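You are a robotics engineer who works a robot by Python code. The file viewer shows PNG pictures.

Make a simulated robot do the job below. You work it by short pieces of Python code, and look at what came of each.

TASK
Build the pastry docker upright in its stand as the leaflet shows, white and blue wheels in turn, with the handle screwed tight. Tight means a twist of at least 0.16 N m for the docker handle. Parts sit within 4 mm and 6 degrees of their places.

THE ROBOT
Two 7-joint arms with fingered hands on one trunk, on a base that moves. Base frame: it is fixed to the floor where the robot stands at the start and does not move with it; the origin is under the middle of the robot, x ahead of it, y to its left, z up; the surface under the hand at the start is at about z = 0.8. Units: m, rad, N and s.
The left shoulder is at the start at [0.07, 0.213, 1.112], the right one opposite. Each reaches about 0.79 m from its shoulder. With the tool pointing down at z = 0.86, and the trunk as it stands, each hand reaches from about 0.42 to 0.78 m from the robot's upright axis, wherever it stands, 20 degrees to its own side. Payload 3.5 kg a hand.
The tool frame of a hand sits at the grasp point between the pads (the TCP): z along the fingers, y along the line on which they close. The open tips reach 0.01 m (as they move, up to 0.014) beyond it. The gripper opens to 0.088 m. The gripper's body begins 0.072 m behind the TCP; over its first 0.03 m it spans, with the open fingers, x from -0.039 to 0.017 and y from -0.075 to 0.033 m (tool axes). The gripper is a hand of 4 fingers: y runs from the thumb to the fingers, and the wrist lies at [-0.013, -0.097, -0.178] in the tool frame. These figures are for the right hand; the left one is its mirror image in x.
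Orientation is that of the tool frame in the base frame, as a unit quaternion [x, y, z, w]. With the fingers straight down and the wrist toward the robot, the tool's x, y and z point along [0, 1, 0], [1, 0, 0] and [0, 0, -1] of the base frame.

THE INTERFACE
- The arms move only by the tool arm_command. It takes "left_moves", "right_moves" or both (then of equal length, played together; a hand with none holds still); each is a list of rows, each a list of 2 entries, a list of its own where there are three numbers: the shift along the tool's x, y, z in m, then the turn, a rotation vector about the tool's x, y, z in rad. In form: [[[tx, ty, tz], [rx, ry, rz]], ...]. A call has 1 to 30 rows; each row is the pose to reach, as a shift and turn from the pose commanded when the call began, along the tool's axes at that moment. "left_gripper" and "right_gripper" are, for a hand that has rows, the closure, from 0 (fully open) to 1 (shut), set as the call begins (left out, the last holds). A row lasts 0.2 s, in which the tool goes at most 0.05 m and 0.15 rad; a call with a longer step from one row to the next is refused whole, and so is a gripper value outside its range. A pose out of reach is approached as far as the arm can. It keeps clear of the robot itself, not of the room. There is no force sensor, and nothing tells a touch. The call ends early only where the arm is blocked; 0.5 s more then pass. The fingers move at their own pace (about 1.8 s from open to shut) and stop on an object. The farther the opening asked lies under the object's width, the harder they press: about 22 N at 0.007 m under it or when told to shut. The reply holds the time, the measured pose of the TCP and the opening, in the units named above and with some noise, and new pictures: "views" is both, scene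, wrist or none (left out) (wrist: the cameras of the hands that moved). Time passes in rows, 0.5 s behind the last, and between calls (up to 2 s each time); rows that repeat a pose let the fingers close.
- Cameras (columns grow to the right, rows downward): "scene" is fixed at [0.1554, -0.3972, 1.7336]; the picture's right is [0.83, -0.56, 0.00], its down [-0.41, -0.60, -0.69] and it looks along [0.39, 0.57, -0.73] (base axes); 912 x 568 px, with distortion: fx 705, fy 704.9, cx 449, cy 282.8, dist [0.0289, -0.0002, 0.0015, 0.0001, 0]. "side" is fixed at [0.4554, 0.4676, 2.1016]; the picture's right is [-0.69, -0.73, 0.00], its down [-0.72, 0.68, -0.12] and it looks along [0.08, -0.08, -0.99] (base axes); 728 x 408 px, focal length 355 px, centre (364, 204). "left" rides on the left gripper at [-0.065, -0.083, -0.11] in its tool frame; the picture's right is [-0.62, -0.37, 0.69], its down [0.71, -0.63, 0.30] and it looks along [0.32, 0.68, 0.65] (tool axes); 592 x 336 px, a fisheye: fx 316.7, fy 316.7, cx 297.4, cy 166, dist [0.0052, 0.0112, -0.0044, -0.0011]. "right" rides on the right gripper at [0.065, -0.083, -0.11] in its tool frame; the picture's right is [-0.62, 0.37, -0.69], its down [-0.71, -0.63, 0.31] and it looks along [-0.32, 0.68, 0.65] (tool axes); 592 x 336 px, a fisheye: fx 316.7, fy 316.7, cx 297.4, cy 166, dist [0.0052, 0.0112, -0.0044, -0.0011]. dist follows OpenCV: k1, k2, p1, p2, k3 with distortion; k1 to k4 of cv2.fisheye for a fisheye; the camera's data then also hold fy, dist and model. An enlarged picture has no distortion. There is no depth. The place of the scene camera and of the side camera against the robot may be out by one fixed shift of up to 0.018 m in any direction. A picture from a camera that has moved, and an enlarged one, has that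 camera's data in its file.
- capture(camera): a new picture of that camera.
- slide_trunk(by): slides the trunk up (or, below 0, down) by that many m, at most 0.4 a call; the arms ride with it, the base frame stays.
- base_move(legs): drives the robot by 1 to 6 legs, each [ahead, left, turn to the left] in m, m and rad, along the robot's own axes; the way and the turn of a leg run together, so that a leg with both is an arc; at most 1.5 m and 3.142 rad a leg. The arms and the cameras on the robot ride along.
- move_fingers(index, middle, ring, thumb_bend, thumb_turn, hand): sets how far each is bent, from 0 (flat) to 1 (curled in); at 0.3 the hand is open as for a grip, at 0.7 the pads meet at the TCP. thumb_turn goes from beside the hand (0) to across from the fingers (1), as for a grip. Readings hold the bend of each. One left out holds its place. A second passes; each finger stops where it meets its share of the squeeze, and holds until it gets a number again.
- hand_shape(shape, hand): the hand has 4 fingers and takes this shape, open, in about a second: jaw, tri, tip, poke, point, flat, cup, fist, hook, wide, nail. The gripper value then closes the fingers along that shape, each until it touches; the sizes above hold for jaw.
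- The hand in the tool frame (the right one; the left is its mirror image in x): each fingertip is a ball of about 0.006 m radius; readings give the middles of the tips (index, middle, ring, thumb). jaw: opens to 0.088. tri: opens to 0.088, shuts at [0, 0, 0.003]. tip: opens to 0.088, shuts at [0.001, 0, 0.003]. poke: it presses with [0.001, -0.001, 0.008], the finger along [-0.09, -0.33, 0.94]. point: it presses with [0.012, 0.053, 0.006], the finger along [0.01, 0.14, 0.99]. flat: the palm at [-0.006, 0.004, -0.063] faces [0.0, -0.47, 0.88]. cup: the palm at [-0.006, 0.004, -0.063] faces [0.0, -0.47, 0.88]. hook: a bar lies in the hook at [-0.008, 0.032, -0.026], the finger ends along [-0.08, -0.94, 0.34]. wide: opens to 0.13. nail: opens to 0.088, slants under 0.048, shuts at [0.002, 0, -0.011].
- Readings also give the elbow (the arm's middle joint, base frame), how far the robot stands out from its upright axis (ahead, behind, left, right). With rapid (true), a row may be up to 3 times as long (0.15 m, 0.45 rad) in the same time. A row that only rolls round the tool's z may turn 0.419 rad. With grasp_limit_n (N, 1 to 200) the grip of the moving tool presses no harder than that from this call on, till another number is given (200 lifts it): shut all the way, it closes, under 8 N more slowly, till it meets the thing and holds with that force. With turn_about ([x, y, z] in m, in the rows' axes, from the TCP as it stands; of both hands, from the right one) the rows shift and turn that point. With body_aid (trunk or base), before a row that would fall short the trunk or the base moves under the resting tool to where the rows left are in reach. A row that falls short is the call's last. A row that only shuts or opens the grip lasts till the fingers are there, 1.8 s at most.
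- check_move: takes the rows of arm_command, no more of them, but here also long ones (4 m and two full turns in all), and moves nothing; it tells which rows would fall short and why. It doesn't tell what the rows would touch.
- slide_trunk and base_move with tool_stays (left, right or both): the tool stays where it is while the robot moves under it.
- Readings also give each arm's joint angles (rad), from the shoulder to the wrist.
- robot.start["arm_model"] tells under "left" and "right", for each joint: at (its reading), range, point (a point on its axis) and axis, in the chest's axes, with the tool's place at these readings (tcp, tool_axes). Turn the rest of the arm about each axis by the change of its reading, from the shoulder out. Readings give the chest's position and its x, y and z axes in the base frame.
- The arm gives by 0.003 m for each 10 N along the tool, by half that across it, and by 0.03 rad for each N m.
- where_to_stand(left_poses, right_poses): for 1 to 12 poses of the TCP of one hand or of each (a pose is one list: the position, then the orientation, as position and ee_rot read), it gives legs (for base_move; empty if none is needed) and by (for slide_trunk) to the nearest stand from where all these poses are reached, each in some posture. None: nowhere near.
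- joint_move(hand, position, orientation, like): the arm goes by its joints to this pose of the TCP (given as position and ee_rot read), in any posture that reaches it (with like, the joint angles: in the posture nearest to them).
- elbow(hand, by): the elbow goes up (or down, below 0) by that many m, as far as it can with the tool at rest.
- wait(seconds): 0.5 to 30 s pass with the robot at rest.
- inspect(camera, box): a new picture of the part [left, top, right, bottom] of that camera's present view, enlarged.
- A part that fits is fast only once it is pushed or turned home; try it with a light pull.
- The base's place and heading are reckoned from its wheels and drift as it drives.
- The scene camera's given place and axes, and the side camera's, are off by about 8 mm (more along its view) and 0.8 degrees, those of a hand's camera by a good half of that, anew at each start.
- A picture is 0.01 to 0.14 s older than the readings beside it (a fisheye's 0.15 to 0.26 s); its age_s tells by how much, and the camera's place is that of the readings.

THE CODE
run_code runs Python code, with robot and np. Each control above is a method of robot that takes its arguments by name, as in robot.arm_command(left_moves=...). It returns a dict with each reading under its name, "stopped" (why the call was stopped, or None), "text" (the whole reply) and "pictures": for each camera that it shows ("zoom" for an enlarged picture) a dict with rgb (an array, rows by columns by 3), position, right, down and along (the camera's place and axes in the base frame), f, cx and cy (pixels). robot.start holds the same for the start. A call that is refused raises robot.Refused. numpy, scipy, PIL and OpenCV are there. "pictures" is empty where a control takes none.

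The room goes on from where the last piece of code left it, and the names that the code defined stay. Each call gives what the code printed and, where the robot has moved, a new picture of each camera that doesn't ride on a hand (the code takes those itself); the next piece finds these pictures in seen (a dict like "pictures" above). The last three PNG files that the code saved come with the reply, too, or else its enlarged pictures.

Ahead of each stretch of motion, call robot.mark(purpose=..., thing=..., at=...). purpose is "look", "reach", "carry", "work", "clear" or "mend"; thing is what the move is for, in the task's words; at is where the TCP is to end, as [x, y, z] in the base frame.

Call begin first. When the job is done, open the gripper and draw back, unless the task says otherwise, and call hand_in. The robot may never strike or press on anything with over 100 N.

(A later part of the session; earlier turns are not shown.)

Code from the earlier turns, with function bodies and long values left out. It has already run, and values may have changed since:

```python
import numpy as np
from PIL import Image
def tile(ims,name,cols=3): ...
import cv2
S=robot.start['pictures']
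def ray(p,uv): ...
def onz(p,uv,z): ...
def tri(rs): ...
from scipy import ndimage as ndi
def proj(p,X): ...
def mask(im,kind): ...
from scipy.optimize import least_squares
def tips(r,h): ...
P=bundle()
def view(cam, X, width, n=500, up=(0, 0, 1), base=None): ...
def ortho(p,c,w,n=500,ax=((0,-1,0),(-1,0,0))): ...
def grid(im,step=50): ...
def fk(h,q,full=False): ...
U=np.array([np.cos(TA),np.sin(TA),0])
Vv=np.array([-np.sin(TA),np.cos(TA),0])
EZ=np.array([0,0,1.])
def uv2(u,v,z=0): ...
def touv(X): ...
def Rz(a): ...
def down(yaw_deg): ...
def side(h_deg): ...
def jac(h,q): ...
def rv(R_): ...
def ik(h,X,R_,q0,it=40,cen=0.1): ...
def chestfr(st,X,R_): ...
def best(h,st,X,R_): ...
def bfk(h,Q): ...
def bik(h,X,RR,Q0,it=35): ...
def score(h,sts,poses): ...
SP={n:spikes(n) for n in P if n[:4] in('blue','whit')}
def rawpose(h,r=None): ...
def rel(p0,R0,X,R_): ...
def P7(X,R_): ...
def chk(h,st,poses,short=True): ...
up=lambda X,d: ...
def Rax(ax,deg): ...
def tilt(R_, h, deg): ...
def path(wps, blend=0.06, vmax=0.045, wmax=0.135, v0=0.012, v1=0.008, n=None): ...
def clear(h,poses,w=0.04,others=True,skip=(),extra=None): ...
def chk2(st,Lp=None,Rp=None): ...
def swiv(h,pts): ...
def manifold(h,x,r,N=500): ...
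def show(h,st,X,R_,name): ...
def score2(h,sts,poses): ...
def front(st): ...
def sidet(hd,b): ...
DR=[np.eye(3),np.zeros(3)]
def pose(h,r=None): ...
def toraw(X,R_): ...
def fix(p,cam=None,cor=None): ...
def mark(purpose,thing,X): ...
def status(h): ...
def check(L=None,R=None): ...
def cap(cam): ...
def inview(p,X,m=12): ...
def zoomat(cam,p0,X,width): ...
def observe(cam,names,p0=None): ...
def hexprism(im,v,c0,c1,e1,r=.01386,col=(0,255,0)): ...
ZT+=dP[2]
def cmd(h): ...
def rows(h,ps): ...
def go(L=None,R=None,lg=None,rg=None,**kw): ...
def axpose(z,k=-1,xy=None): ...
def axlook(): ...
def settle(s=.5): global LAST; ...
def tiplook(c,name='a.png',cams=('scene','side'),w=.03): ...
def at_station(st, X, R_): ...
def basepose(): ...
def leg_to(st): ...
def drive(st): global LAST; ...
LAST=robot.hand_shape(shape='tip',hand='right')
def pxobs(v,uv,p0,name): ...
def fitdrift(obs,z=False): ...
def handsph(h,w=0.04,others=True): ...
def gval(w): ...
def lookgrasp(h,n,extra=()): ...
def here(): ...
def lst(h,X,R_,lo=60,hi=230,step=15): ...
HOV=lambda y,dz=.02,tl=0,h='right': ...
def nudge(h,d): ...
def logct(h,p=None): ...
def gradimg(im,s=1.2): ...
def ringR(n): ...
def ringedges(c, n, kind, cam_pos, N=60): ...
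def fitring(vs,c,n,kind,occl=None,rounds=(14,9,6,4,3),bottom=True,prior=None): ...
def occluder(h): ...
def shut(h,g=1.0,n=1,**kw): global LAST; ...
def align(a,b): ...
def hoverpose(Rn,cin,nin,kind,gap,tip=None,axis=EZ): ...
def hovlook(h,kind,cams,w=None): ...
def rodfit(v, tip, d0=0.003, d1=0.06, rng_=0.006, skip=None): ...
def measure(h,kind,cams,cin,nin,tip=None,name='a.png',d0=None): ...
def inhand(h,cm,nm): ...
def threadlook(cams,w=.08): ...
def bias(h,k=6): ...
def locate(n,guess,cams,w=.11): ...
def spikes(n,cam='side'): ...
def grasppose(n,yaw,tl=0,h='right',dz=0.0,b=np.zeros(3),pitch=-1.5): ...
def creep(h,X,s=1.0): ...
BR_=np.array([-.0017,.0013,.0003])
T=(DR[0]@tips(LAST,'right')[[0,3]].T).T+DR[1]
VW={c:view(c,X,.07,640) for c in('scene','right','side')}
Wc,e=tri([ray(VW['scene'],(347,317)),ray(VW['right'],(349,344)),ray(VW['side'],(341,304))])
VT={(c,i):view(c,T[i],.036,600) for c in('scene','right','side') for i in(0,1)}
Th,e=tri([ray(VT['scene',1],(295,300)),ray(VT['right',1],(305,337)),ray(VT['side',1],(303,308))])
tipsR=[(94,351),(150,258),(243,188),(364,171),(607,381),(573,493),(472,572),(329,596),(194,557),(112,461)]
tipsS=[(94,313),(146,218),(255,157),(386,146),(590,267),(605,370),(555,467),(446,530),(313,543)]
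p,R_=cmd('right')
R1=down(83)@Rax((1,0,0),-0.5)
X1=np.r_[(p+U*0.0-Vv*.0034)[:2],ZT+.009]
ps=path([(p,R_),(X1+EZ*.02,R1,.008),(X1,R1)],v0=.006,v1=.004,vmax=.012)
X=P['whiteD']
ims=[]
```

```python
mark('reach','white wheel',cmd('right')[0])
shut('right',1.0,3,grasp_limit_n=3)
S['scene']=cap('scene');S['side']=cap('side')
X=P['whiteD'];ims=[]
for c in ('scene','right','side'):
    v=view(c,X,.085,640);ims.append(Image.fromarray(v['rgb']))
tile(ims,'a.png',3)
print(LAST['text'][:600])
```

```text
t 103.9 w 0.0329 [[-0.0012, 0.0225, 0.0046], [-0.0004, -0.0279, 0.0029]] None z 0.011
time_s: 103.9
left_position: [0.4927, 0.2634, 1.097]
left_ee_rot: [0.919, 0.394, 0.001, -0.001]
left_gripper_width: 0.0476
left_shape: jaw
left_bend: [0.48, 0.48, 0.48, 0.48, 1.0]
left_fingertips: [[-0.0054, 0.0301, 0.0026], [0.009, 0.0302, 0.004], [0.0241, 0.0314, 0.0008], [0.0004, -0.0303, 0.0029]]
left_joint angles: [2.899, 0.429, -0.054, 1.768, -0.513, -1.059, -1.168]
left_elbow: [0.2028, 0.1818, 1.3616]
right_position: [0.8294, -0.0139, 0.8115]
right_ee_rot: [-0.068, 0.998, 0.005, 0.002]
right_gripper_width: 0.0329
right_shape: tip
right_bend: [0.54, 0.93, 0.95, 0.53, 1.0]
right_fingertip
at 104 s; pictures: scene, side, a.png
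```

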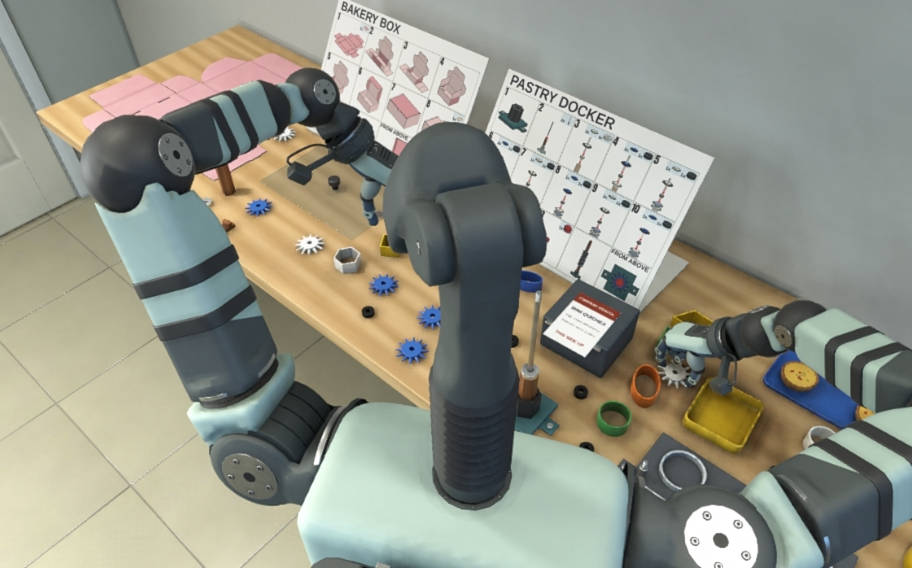

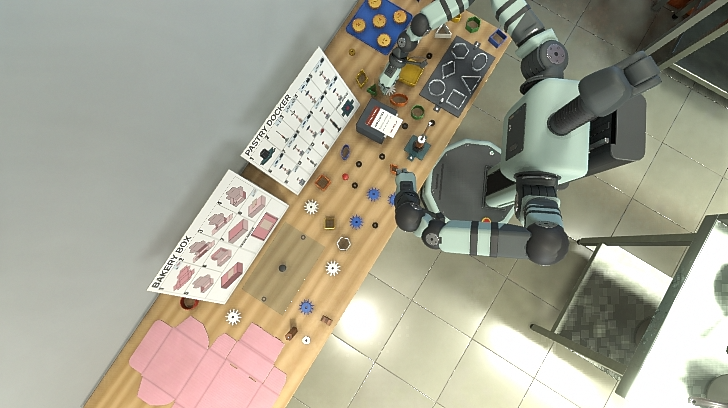

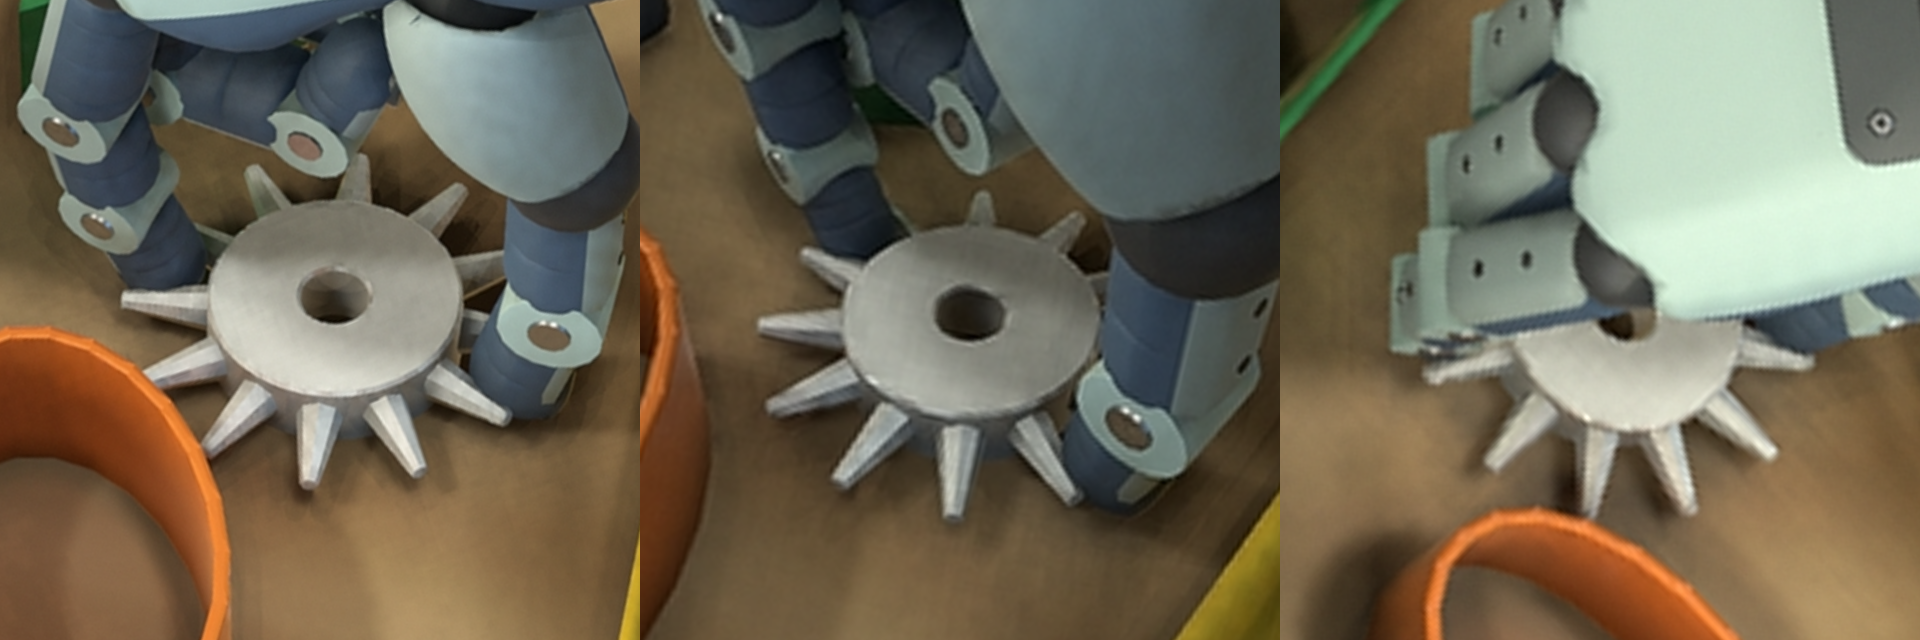

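```python
p,R_=cmd('right')
mark('carry','white wheel',p+EZ*.02)
go(R=[(p+EZ*z,R_) for z in(.004,.011,.020)])
print(LAST['right_fingertips'], LAST['right_gripper_width'])
def look3(h,X,w=.085,cams=None,name='a.png'):
    S['scene']=cap('scene');S['side']=cap('side');vs={}
    for c in cams or('scene',h,'side'): vs[c]=view(c,X,w,640)
    tile([Image.fromarray(v['rgb']) for v in vs.values()],name,3);return vs
p2,R2=pose('right');V1=look3('right',p2+R2@np.array([0,-.002,.004]))
```

```text
t 105.0 n 3 err mm [-1.5 -0.7 -0.3] deg [-0.02 -0.26 -0.07]
right uvz [ 0.8018 -0.2301  0.828 ] w 0.0194 swiv 114 q [ 1.79  0.98  1.06  1.7   0.59 -0.24 -1.77] margin 0.82
[[0.0011, 0.0064, 0.0022], [-0.0062, -0.0034, -0.0398], [-0.0211, -0.0063, -0.0477], [-0.0003, -0.0234, 0.0017]] 0.0194
at 106 s; pictures: scene, side, a.png
```

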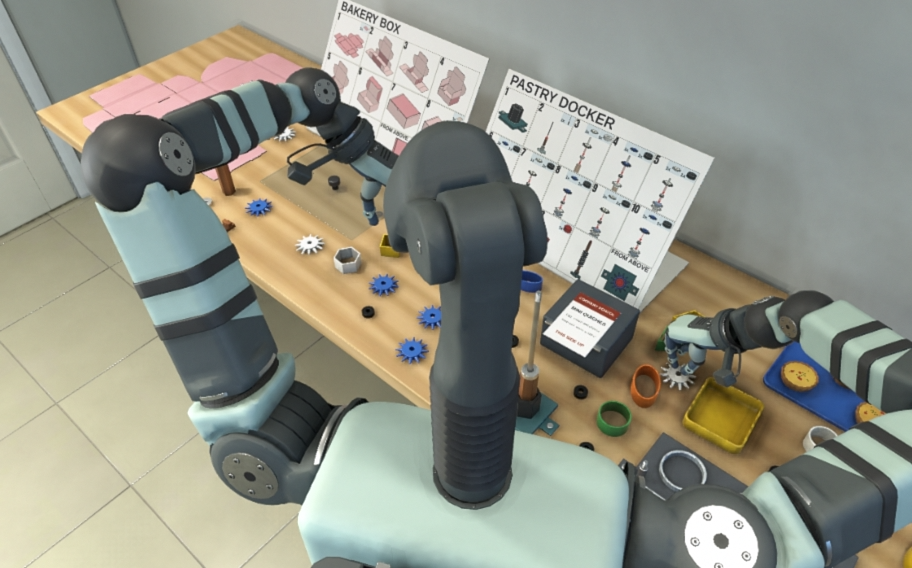

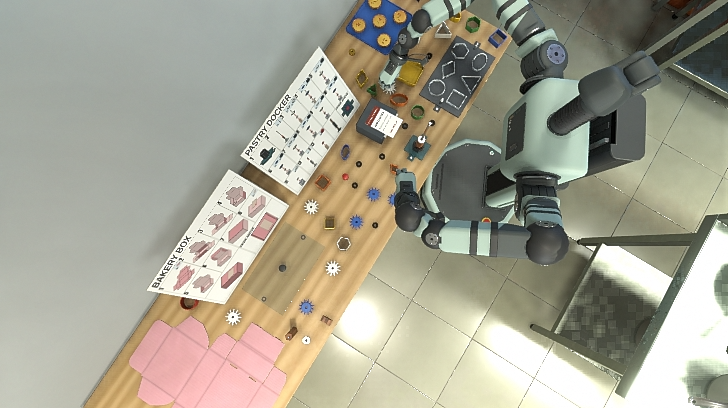

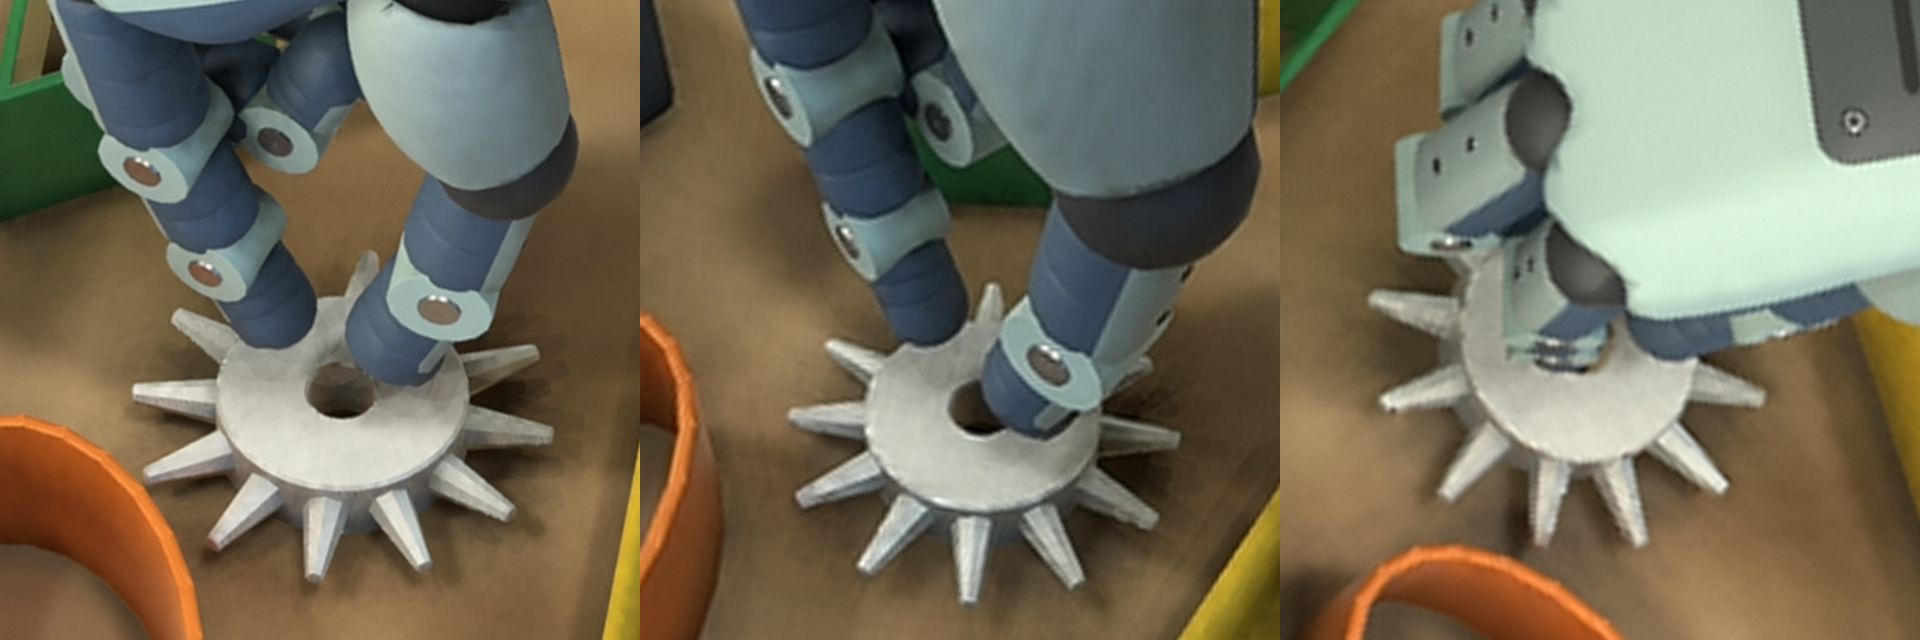

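```python
p,R_=cmd('right')
mark('mend','white wheel',p+EZ*.025)
go(R=[(p+EZ*z,R_) for z in(.012,.025)],rg=gval(.05))
LAST=robot.hand_shape(shape='nail',hand='right')
print(LAST['right_fingertips'], LAST['right_gripper_width'],LAST['right_bend'])
shut('right',gval(.044),2)
p2,R2=pose('right');T=(DR[0]@tips(LAST,'right')[[0,3]].T).T+DR[1]
V1=look3('right',T.mean(0)+EZ*.005,.09)
print(LAST['right_fingertips'], LAST['right_gripper_width'],LAST['right_bend'])
```

```text
t 106.5 n 2 err mm [-1.1  0.2 -0.8] deg [-0.02 -0.26 -0.07]
right uvz [ 0.8024 -0.2293  0.8525] w 0.0414 swiv 113 q [ 1.86  0.99  1.07  1.72  0.64 -0.27 -1.74] margin 0.79
[[0.0003, 0.0496, 0.0018], [-0.0067, -0.0038, -0.0394], [-0.0204, -0.0068, -0.0463], [-0.0002, -0.0496, 0.0013]] 0.0818 [0.3, 0.93, 0.95, 0.36, 0.99]
t 109.5 w 0.0436 [[-0.0004, 0.0282, -0.0117], [-0.0001, -0.0281, -0.012]] None z 0.0529
[[-0.0004, 0.0282, -0.0117], [-0.0067, -0.0038, -0.0394], [-0.0204, -0.0068, -0.0463], [-0.0001, -0.0281, -0.012]] 0.0436 [0.57, 0.93, 0.95, 0.38, 1.0]
at 109 s; pictures: scene, side, a.png
```

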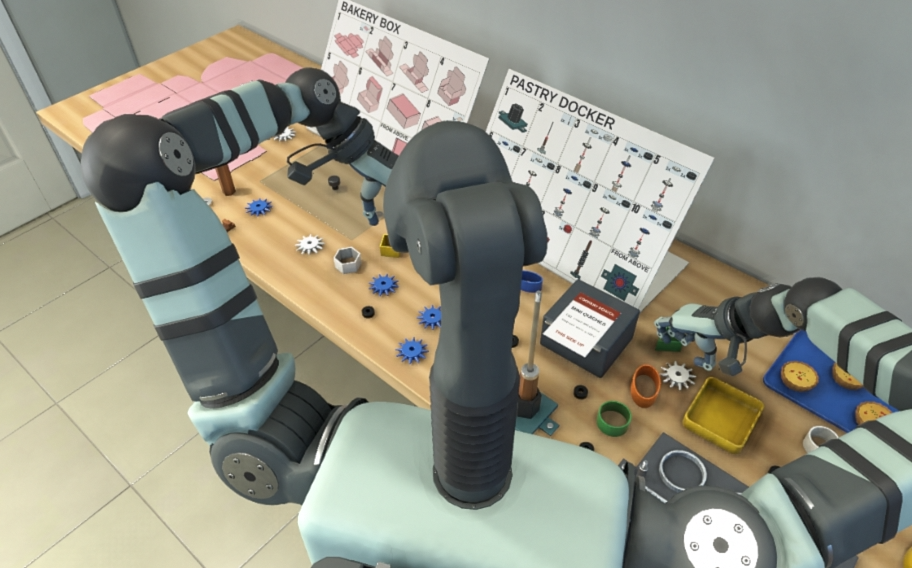

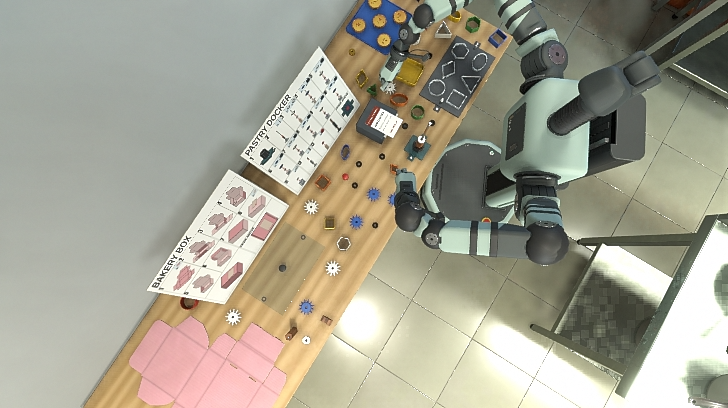

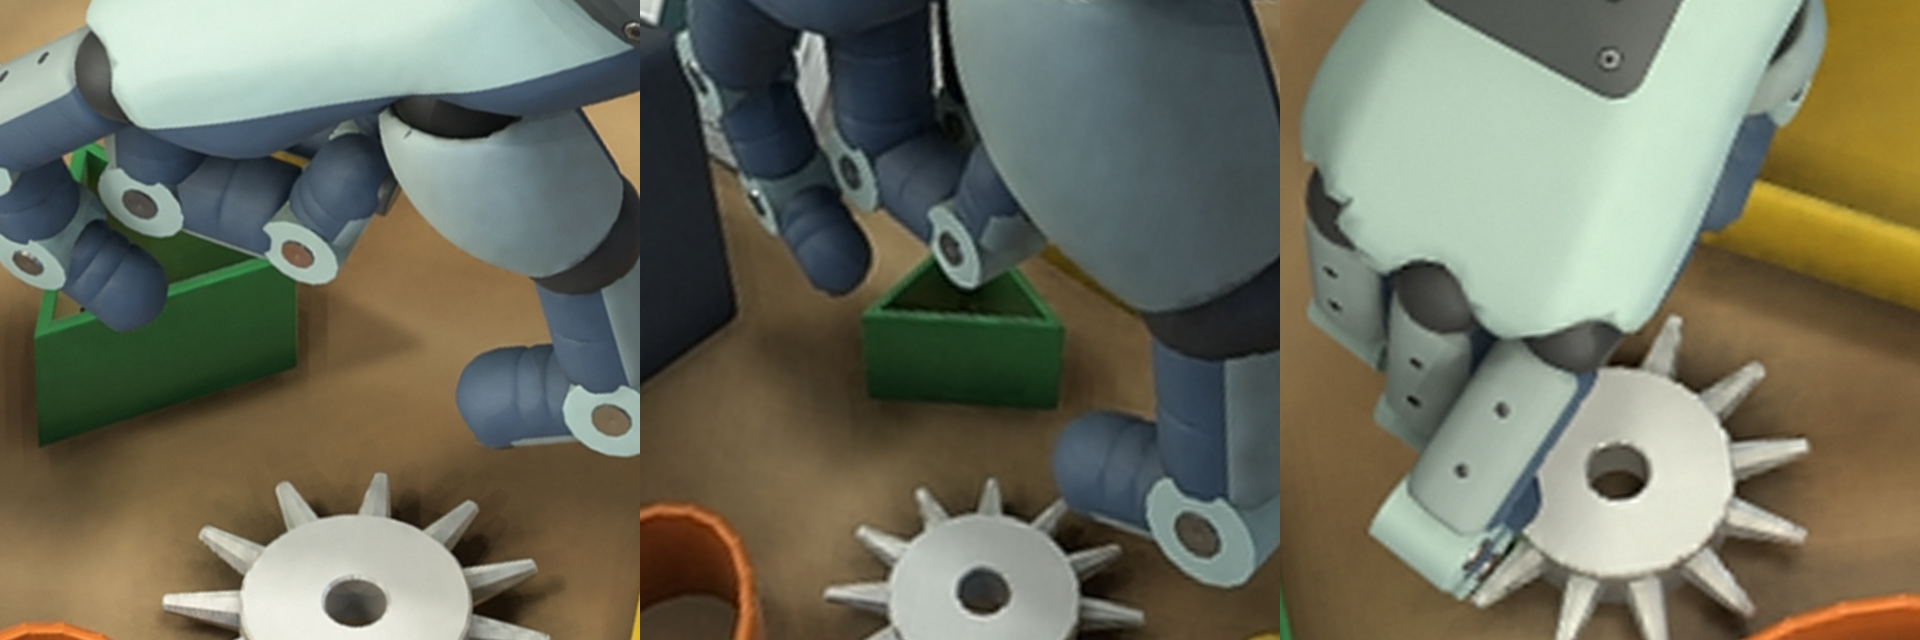

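```python
ims=[]
for t in T:
    for c in ('scene','right','side'):
        v=view(c,t,.036,600);im=np.clip(v['rgb'].astype(float)*1.5,0,255).astype(np.uint8);ims.append(Image.fromarray(im))
tile(ims,'a.png',3)
print([l for l in robot.start['text'].split('\n') if 'nail' in l.lower()][:5])
```

```text
[]
at 109 s; pictures: a.png
```

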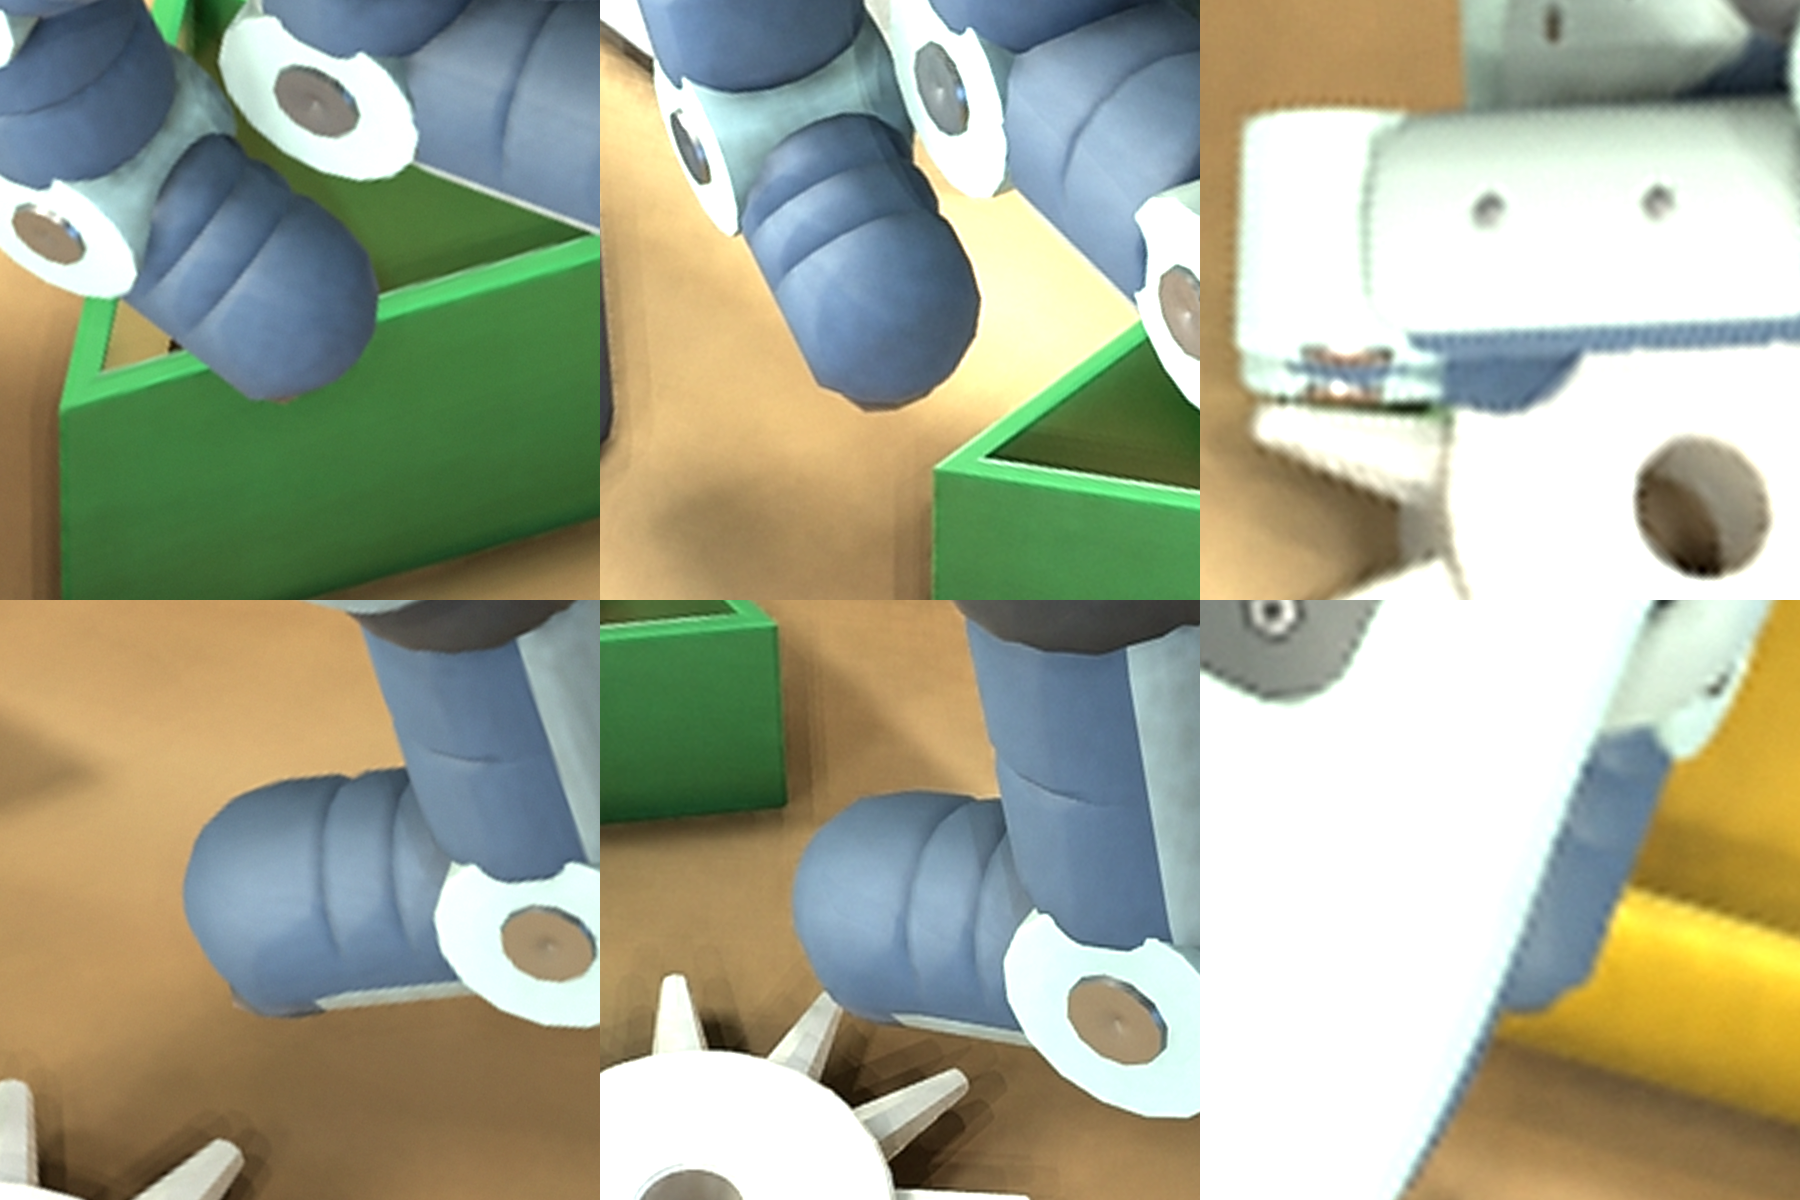

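```python
VT={(c,i):view(c,T[i],.036,600) for c in('scene','right') for i in(0,1)}
def intool(v,q,x):
    o,d=ray(v,q);o=R2.T@(o-p2);d=R2.T@d;return ((o+d*(x-o[0])/d[0])*1e3).round(1)
for c,i,nm,q,x in[('scene',1,'disc',(549,343),.0072),('scene',1,'ball',(285,295),0),('scene',1,'nailcorner',(232,394),.003),('right',1,'disc',(517,420),.0072),('right',1,'ball',(295,297),0),
                  ('scene',0,'disc',(48,232),.0068),('scene',0,'ball',(278,298),0),('scene',0,'nail',(290,402),.0),('scene',0,'nail',(290,402),.003),('right',0,'disc',(90,148),.0068),('right',0,'ball',(280,305),0),('right',0,'nail',(285,410),0)]:
    print(c,i,nm,intool(VT[c,i],q,x))
tile([Image.fromarray(np.clip(view(c,T[i]-EZ*.005,.018,600)['rgb']*1.6,0,255).astype(np.uint8)) for i in(0,1) for c in('scene','right')],'a.png',2)
```

```text
scene 1 disc [  7.2 -46.2 -23.1]
scene 1 ball [  0.  -27.2 -12.2]
scene 1 nailcorner [  3.  -24.9  -5.4]
right 1 disc [  7.2 -47.4 -23.1]
right 1 ball [  0.  -27.8 -12.1]
scene 0 disc [  6.8  41.5 -19.2]
scene 0 ball [  0.   29.4 -11.7]
scene 0 nail [ 0.  28.6 -2.6]
scene 0 nail [ 3.  27.3 -6.3]
right 0 disc [  6.8  40.2 -18.5]
right 0 ball [  0.   29.7 -10.4]
right 0 nail [ 0.  29.2 -2.3]
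at 109 s; pictures: a.png
```

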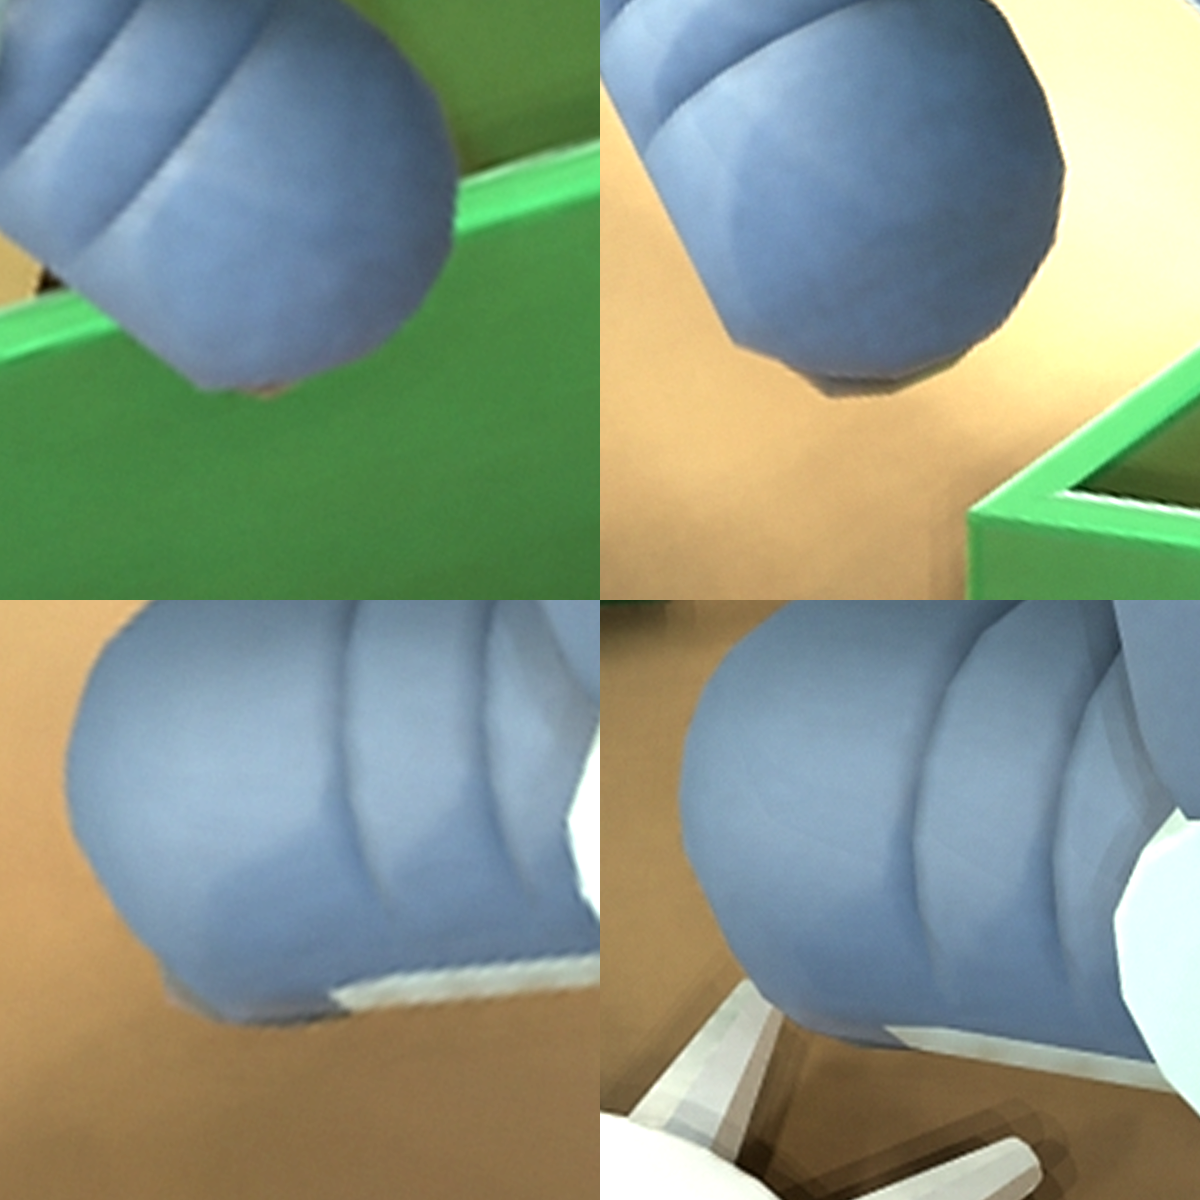

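```python
C0=uv2(.80,-.235);C0=np.r_[C0[:2],ZT]
def topview(cam,C,z,w=.18,n=900):
    X=np.r_[C[:2],ZT+z];v=view(cam,X,w*1.15,900);o=ortho(v,X,w,n,(-Vv,-U)).copy();t=touv(X)
    for a in np.arange(np.ceil((t[0]-w/2)/.02)*.02,t[0]+w/2,.02):
        y=int(round(n/2-(a-t[0])/w*n));cv2.line(o,(0,y),(n,y),(255,255,255),1);cv2.putText(o,'%.2f'%a,(2,y-2),0,.5,(255,255,255),1)
    for a in np.arange(np.ceil((t[1]-w/2)/.02)*.02,t[1]+w/2,.02):
        x=int(round(n/2-(a-t[1])/w*n));cv2.line(o,(x,0),(x,n),(255,255,255),1);cv2.putText(o,'%.2f'%a,(x+2,14),0,.5,(255,255,255),1)
    return Image.fromarray(o)
tile([topview('scene',C0,.021),topview('side',C0,.021)],'a.png',2)
```

```text
at 109 s; pictures: a.png
```

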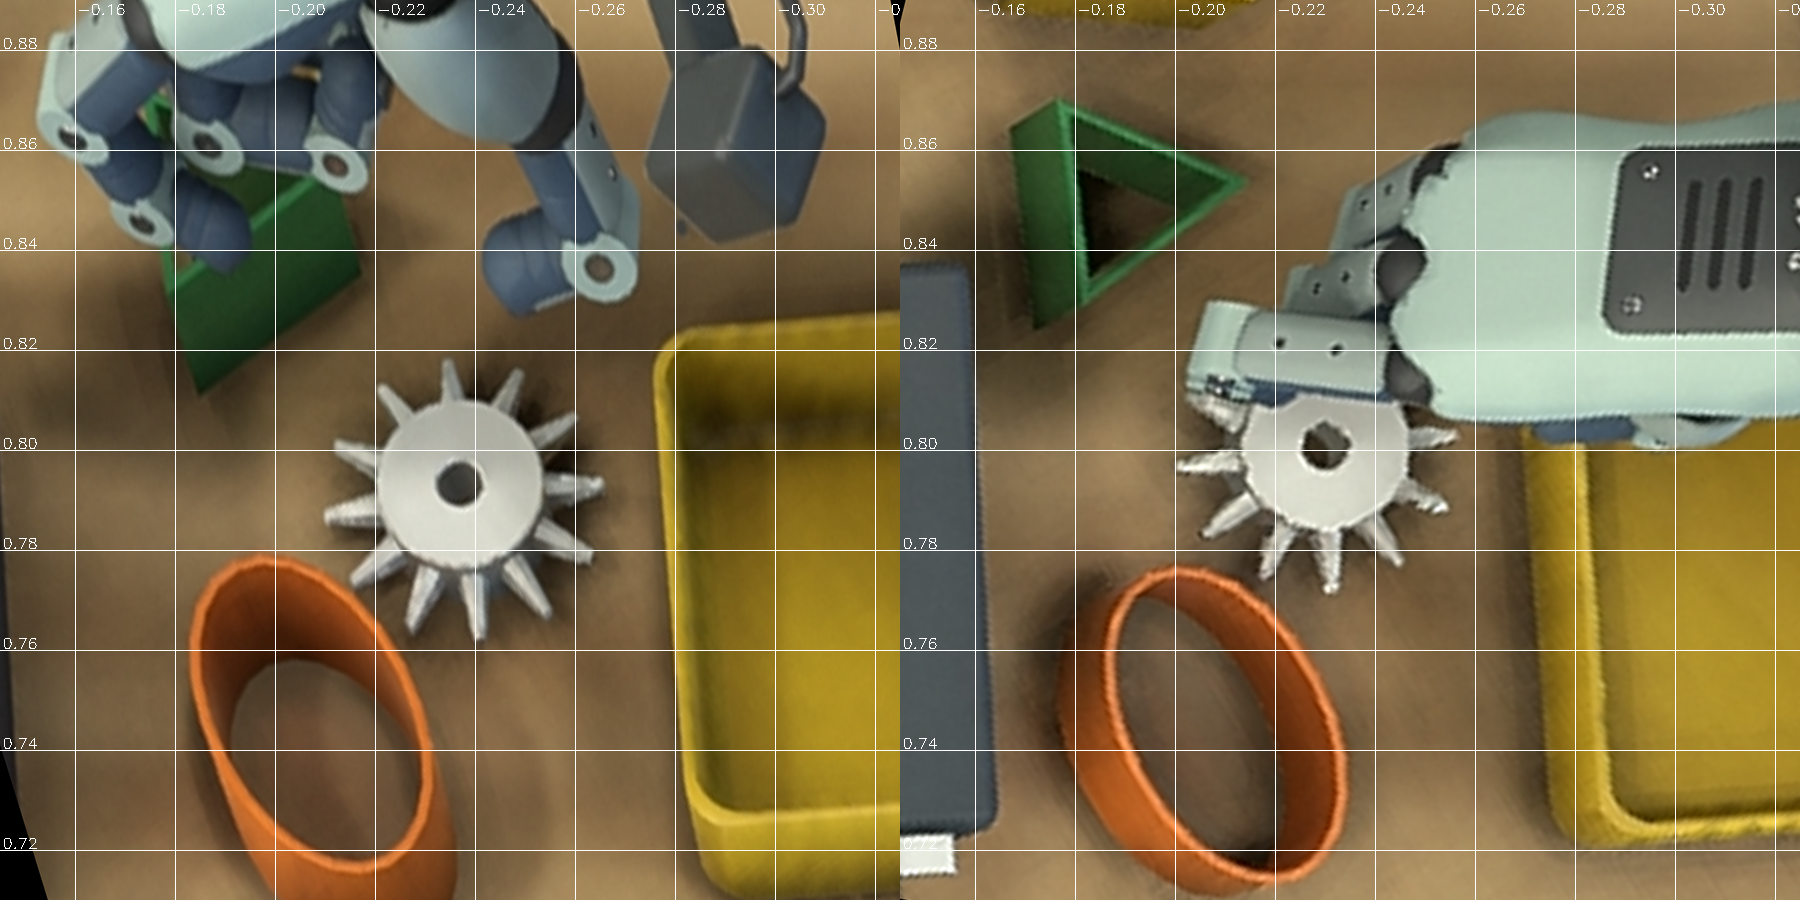

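```python
def fitwheel(n,cams,guess=None,h=None,w=.075,name='a.png'):
    X=np.r_[(P[n] if guess is None else guess)[:2],ZT+.0090];vs=[view(c,X,w,600) for c in cams]
    c,nn,ims,q=fitring(vs,X,EZ,n[0],occluder(h) if h else None,rounds=(30,20,12,8,5,3),bottom=False,prior=lambda a,b:(b-EZ)/.002)
    out=[]
    for v,im in zip(vs,ims):
        c1,_,_,_=fitring([v],c,EZ,n[0],occluder(h) if h else None,rounds=(12,8,5,3),bottom=False,prior=lambda a,b:np.r_[(b-EZ)/.002,(a[2]-c[2])/.00005])
        C=c1-EZ*.0047;o=ortho(v,C,.08,400,(-Vv,-U));m=mask(o,n[0]).astype(float);an=np.radians(np.arange(0,360,.5));s=0
        for r in(.024,.0255,.027): s=s+ndi.map_coordinates(m,[199.5-r/.0002*np.cos(an),199.5-r/.0002*np.sin(an)],order=1)
        z=(s*np.exp(12j*an)).sum();a=np.degrees(np.angle(z)/12)%30;out.append((a,abs(z)))
        for k in range(12):
            t=np.radians(a+30*k);u_=proj(v,C+.0285*(np.cos(t)*U+np.sin(t)*Vv))[0];cv2.circle(im,(int(u_[0]),int(u_[1])),3,(0,255,0),-1)
        print(v['cam'],touv(c1),'spike %.1f'%a,'%.0f'%abs(z))
    tile([Image.fromarray(i) for i in ims],name,3);print('joint',touv(c),'q',q)
    return c,out
c,out=fitwheel('whiteD',('scene','right','side'),uv2(.8025,-.2345),'right')
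R1=down(21.4);X1=np.r_[c[:2],ZT-.007]
p,R_=cmd('right')
ps=path([(p,R_),(X1+EZ*.05,R1,.015),(X1,R1)],v0=.012,v1=.005)
print(len(ps),check(R=ps))
```

```text
scene [ 0.8028 -0.2349  0.8085] spike 6.7 484
right [ 0.8021 -0.2359  0.8085] spike 6.6 487
side [ 0.8023 -0.2351  0.8085] spike 6.3 268
joint [ 0.8025 -0.2352  0.8085] q 1.153008159504048
13 OK
at 109 s; pictures: scene, side, a.png
```

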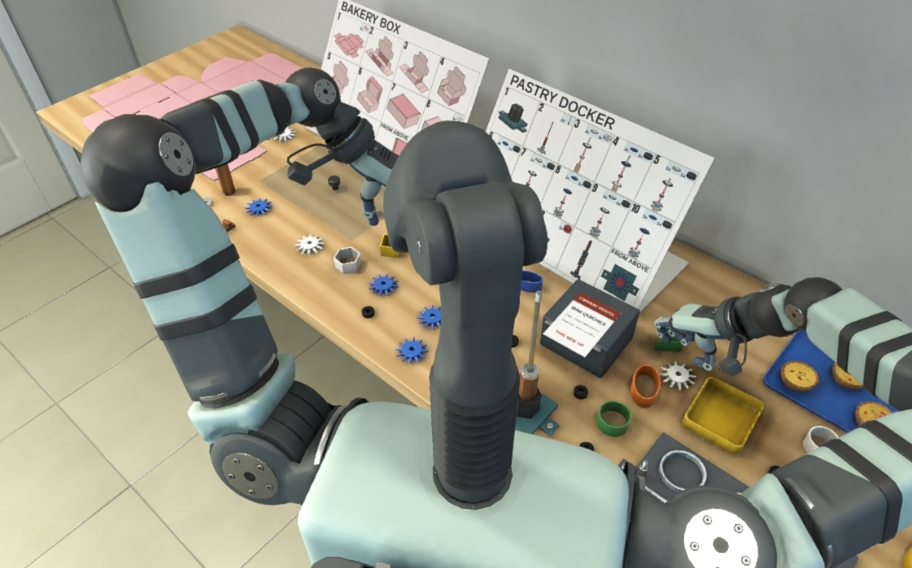

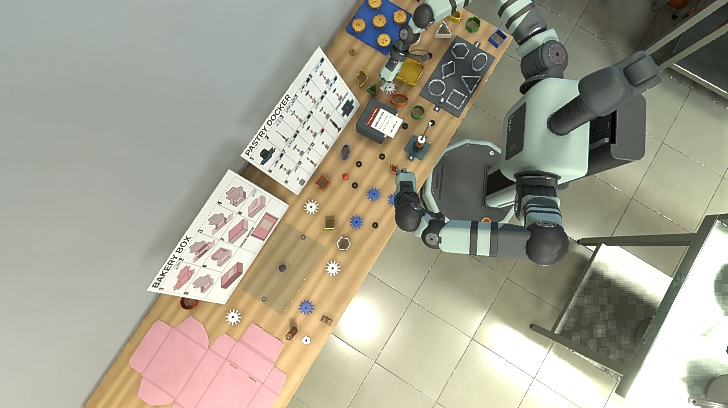

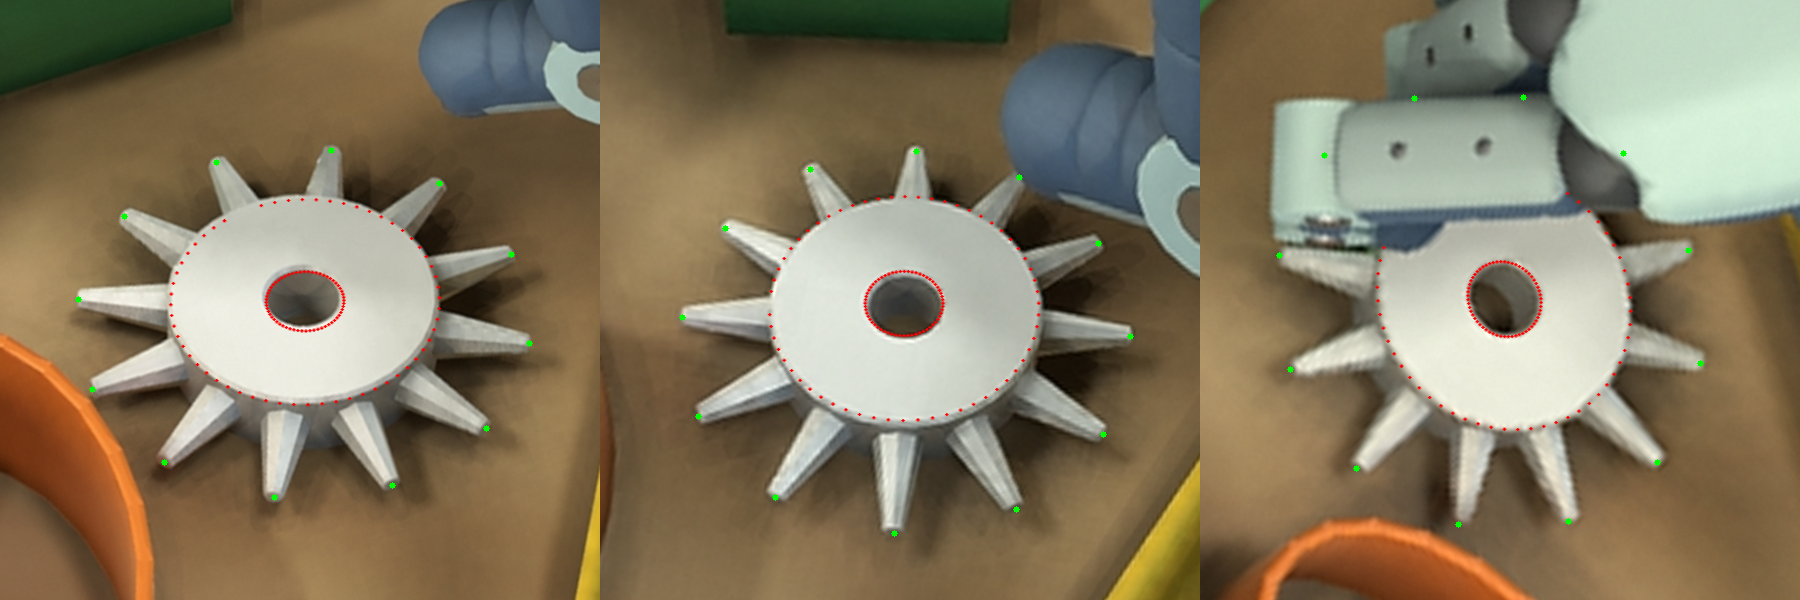

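```python
P['whiteD']=np.r_[c[:2],ZT+.005];SP['whiteD']=6.6
R1=down(21.6);X1=np.r_[c[:2],ZT-.007]-R1[:,1]*.0005-np.r_[BR_[:2],0]*.8
p,R_=cmd('right')
ps=path([(p,R_),(X1+EZ*.05,R1,.015),(X1+EZ*.02,R1)],v0=.015,v1=.008)
mark('mend','white wheel',X1)
go(R=ps,rg=gval(.047));settle(.5)
V1=look3('right',P['whiteD']+EZ*.01,.11)
print(LAST['right_fingertips'], LAST['right_gripper_width'])
p2,R2=pose('right');print('wheel in tool',(R2.T@(P['whiteD']-p2)*1e3).round(1))
```

```text
t 112.3 n 12 err mm [-2.2  0.9 -1.5] deg [-0.   -0.26  0.06]
right uvz [ 0.8012 -0.2353  0.8108] w 0.0475 swiv 116 q [ 1.75  0.87  1.1   1.97  0.91  0.6  -0.54] margin 0.54
[[-0.0006, 0.0288, -0.0103], [-0.0067, -0.0038, -0.0394], [-0.0204, -0.0068, -0.0463], [-0.0001, -0.0304, -0.0106]] 0.0475
wheel in tool [0.1 1.3 6.6]
at 113 s; pictures: scene, side, a.png
```

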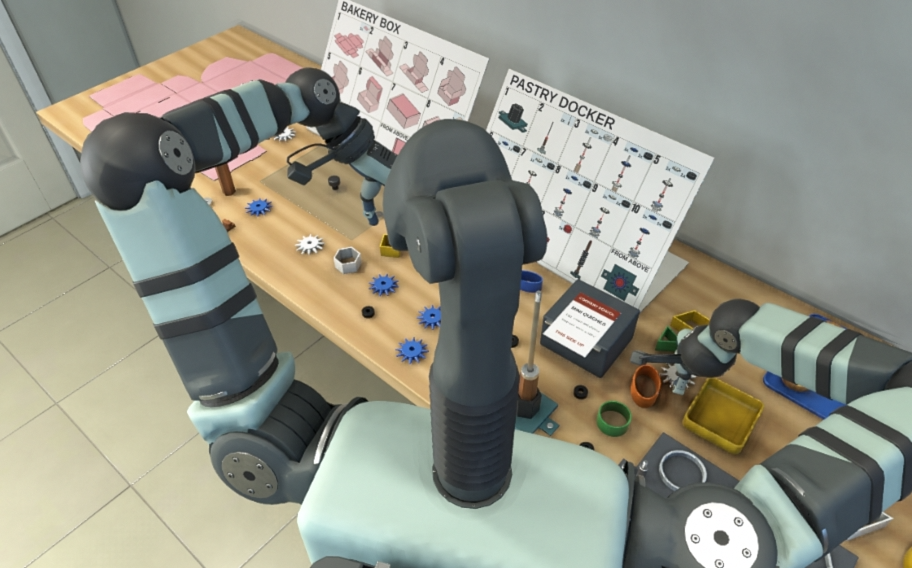

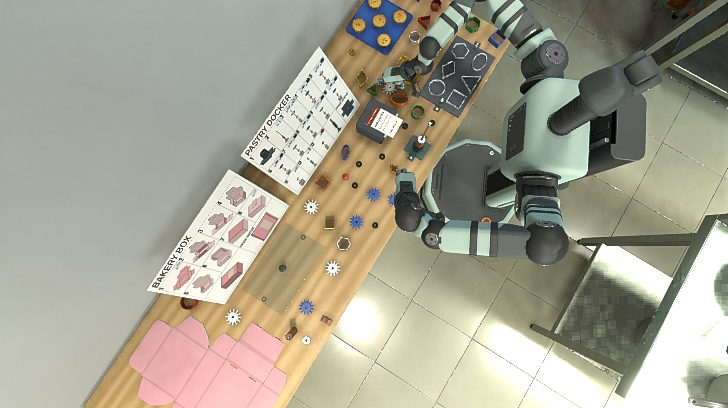

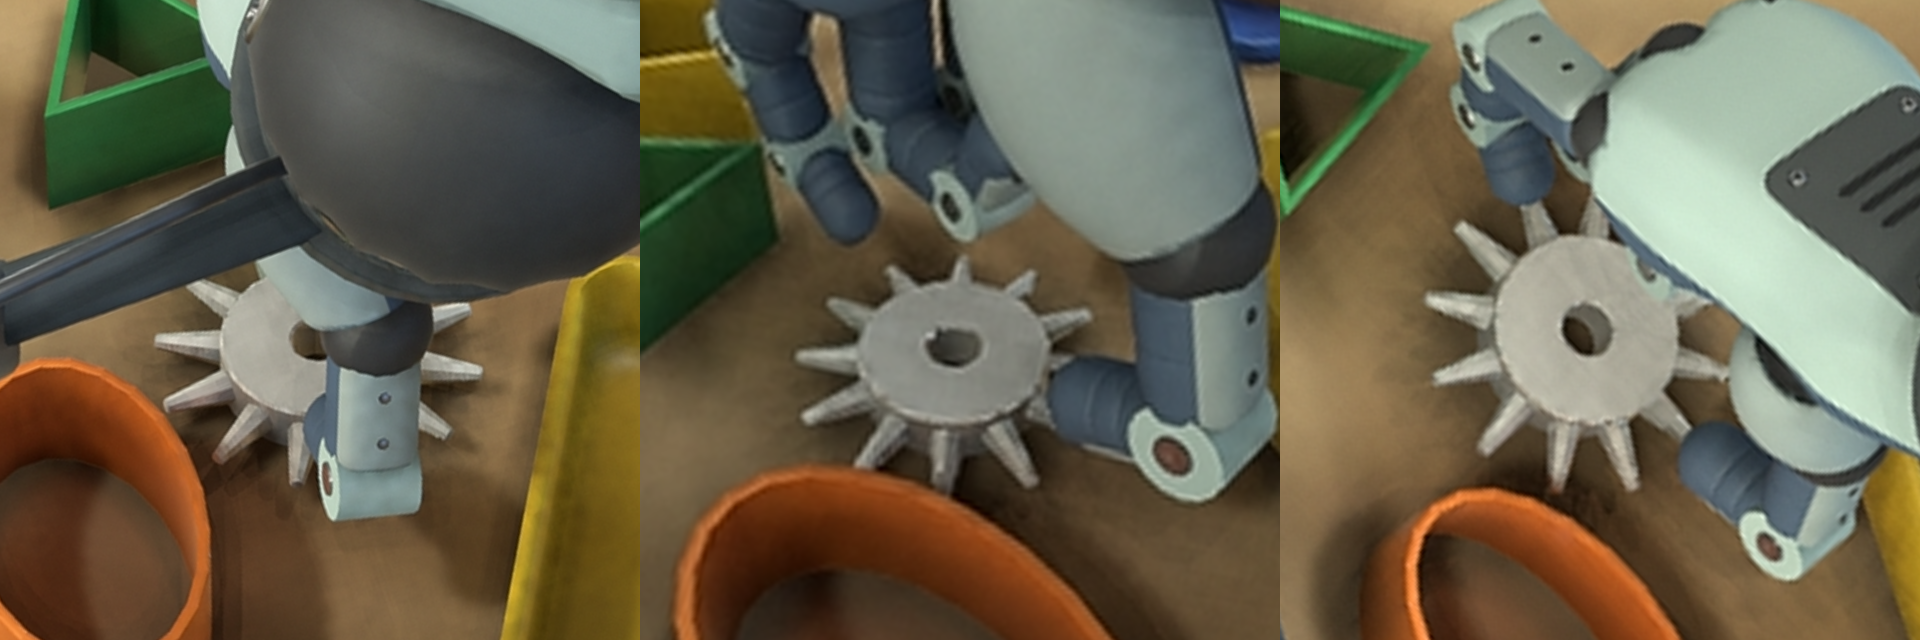

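```python
p,R_=cmd('right');X1=np.r_[(p+R_[:,1]*.0015)[:2],ZT-.0055]
mark('reach','white wheel',X1)
go(R=[(X1+EZ*.010,R_),(X1+EZ*.003,R_),(X1,R_)])
print(LAST['right_fingertips'], LAST['right_gripper_width'],'TCP h',(pose('right')[0][2]-ZT)*1e3)
V1=look3('right',P['whiteD']+EZ*.005,.10,name='b.png')
shut('right',1.0,3,grasp_limit_n=5)
V1=look3('right',P['whiteD']+EZ*.005,.10)
```

```text
t 113.8 n 3 err mm [-2.2  0.7  1.1] deg [-0.05 -0.36  0.16]
right uvz [ 0.8025 -0.2349  0.7949] w 0.0475 swiv 117 q [ 1.72  0.86  1.08  1.94  0.85  0.62 -0.58] margin 0.57
[[-0.0006, 0.0288, -0.0103], [-0.0067, -0.0038, -0.0394], [-0.0204, -0.0068, -0.0463], [-0.0011, -0.03, -0.0108]] 0.0475 TCP h -4.447990120581169
t 115.1 w 0.0367 [[0.001, 0.0227, -0.0098], [0.0006, -0.0268, -0.0106]] None z -0.0052
at 115 s; pictures: scene, side, b.png, a.png
```

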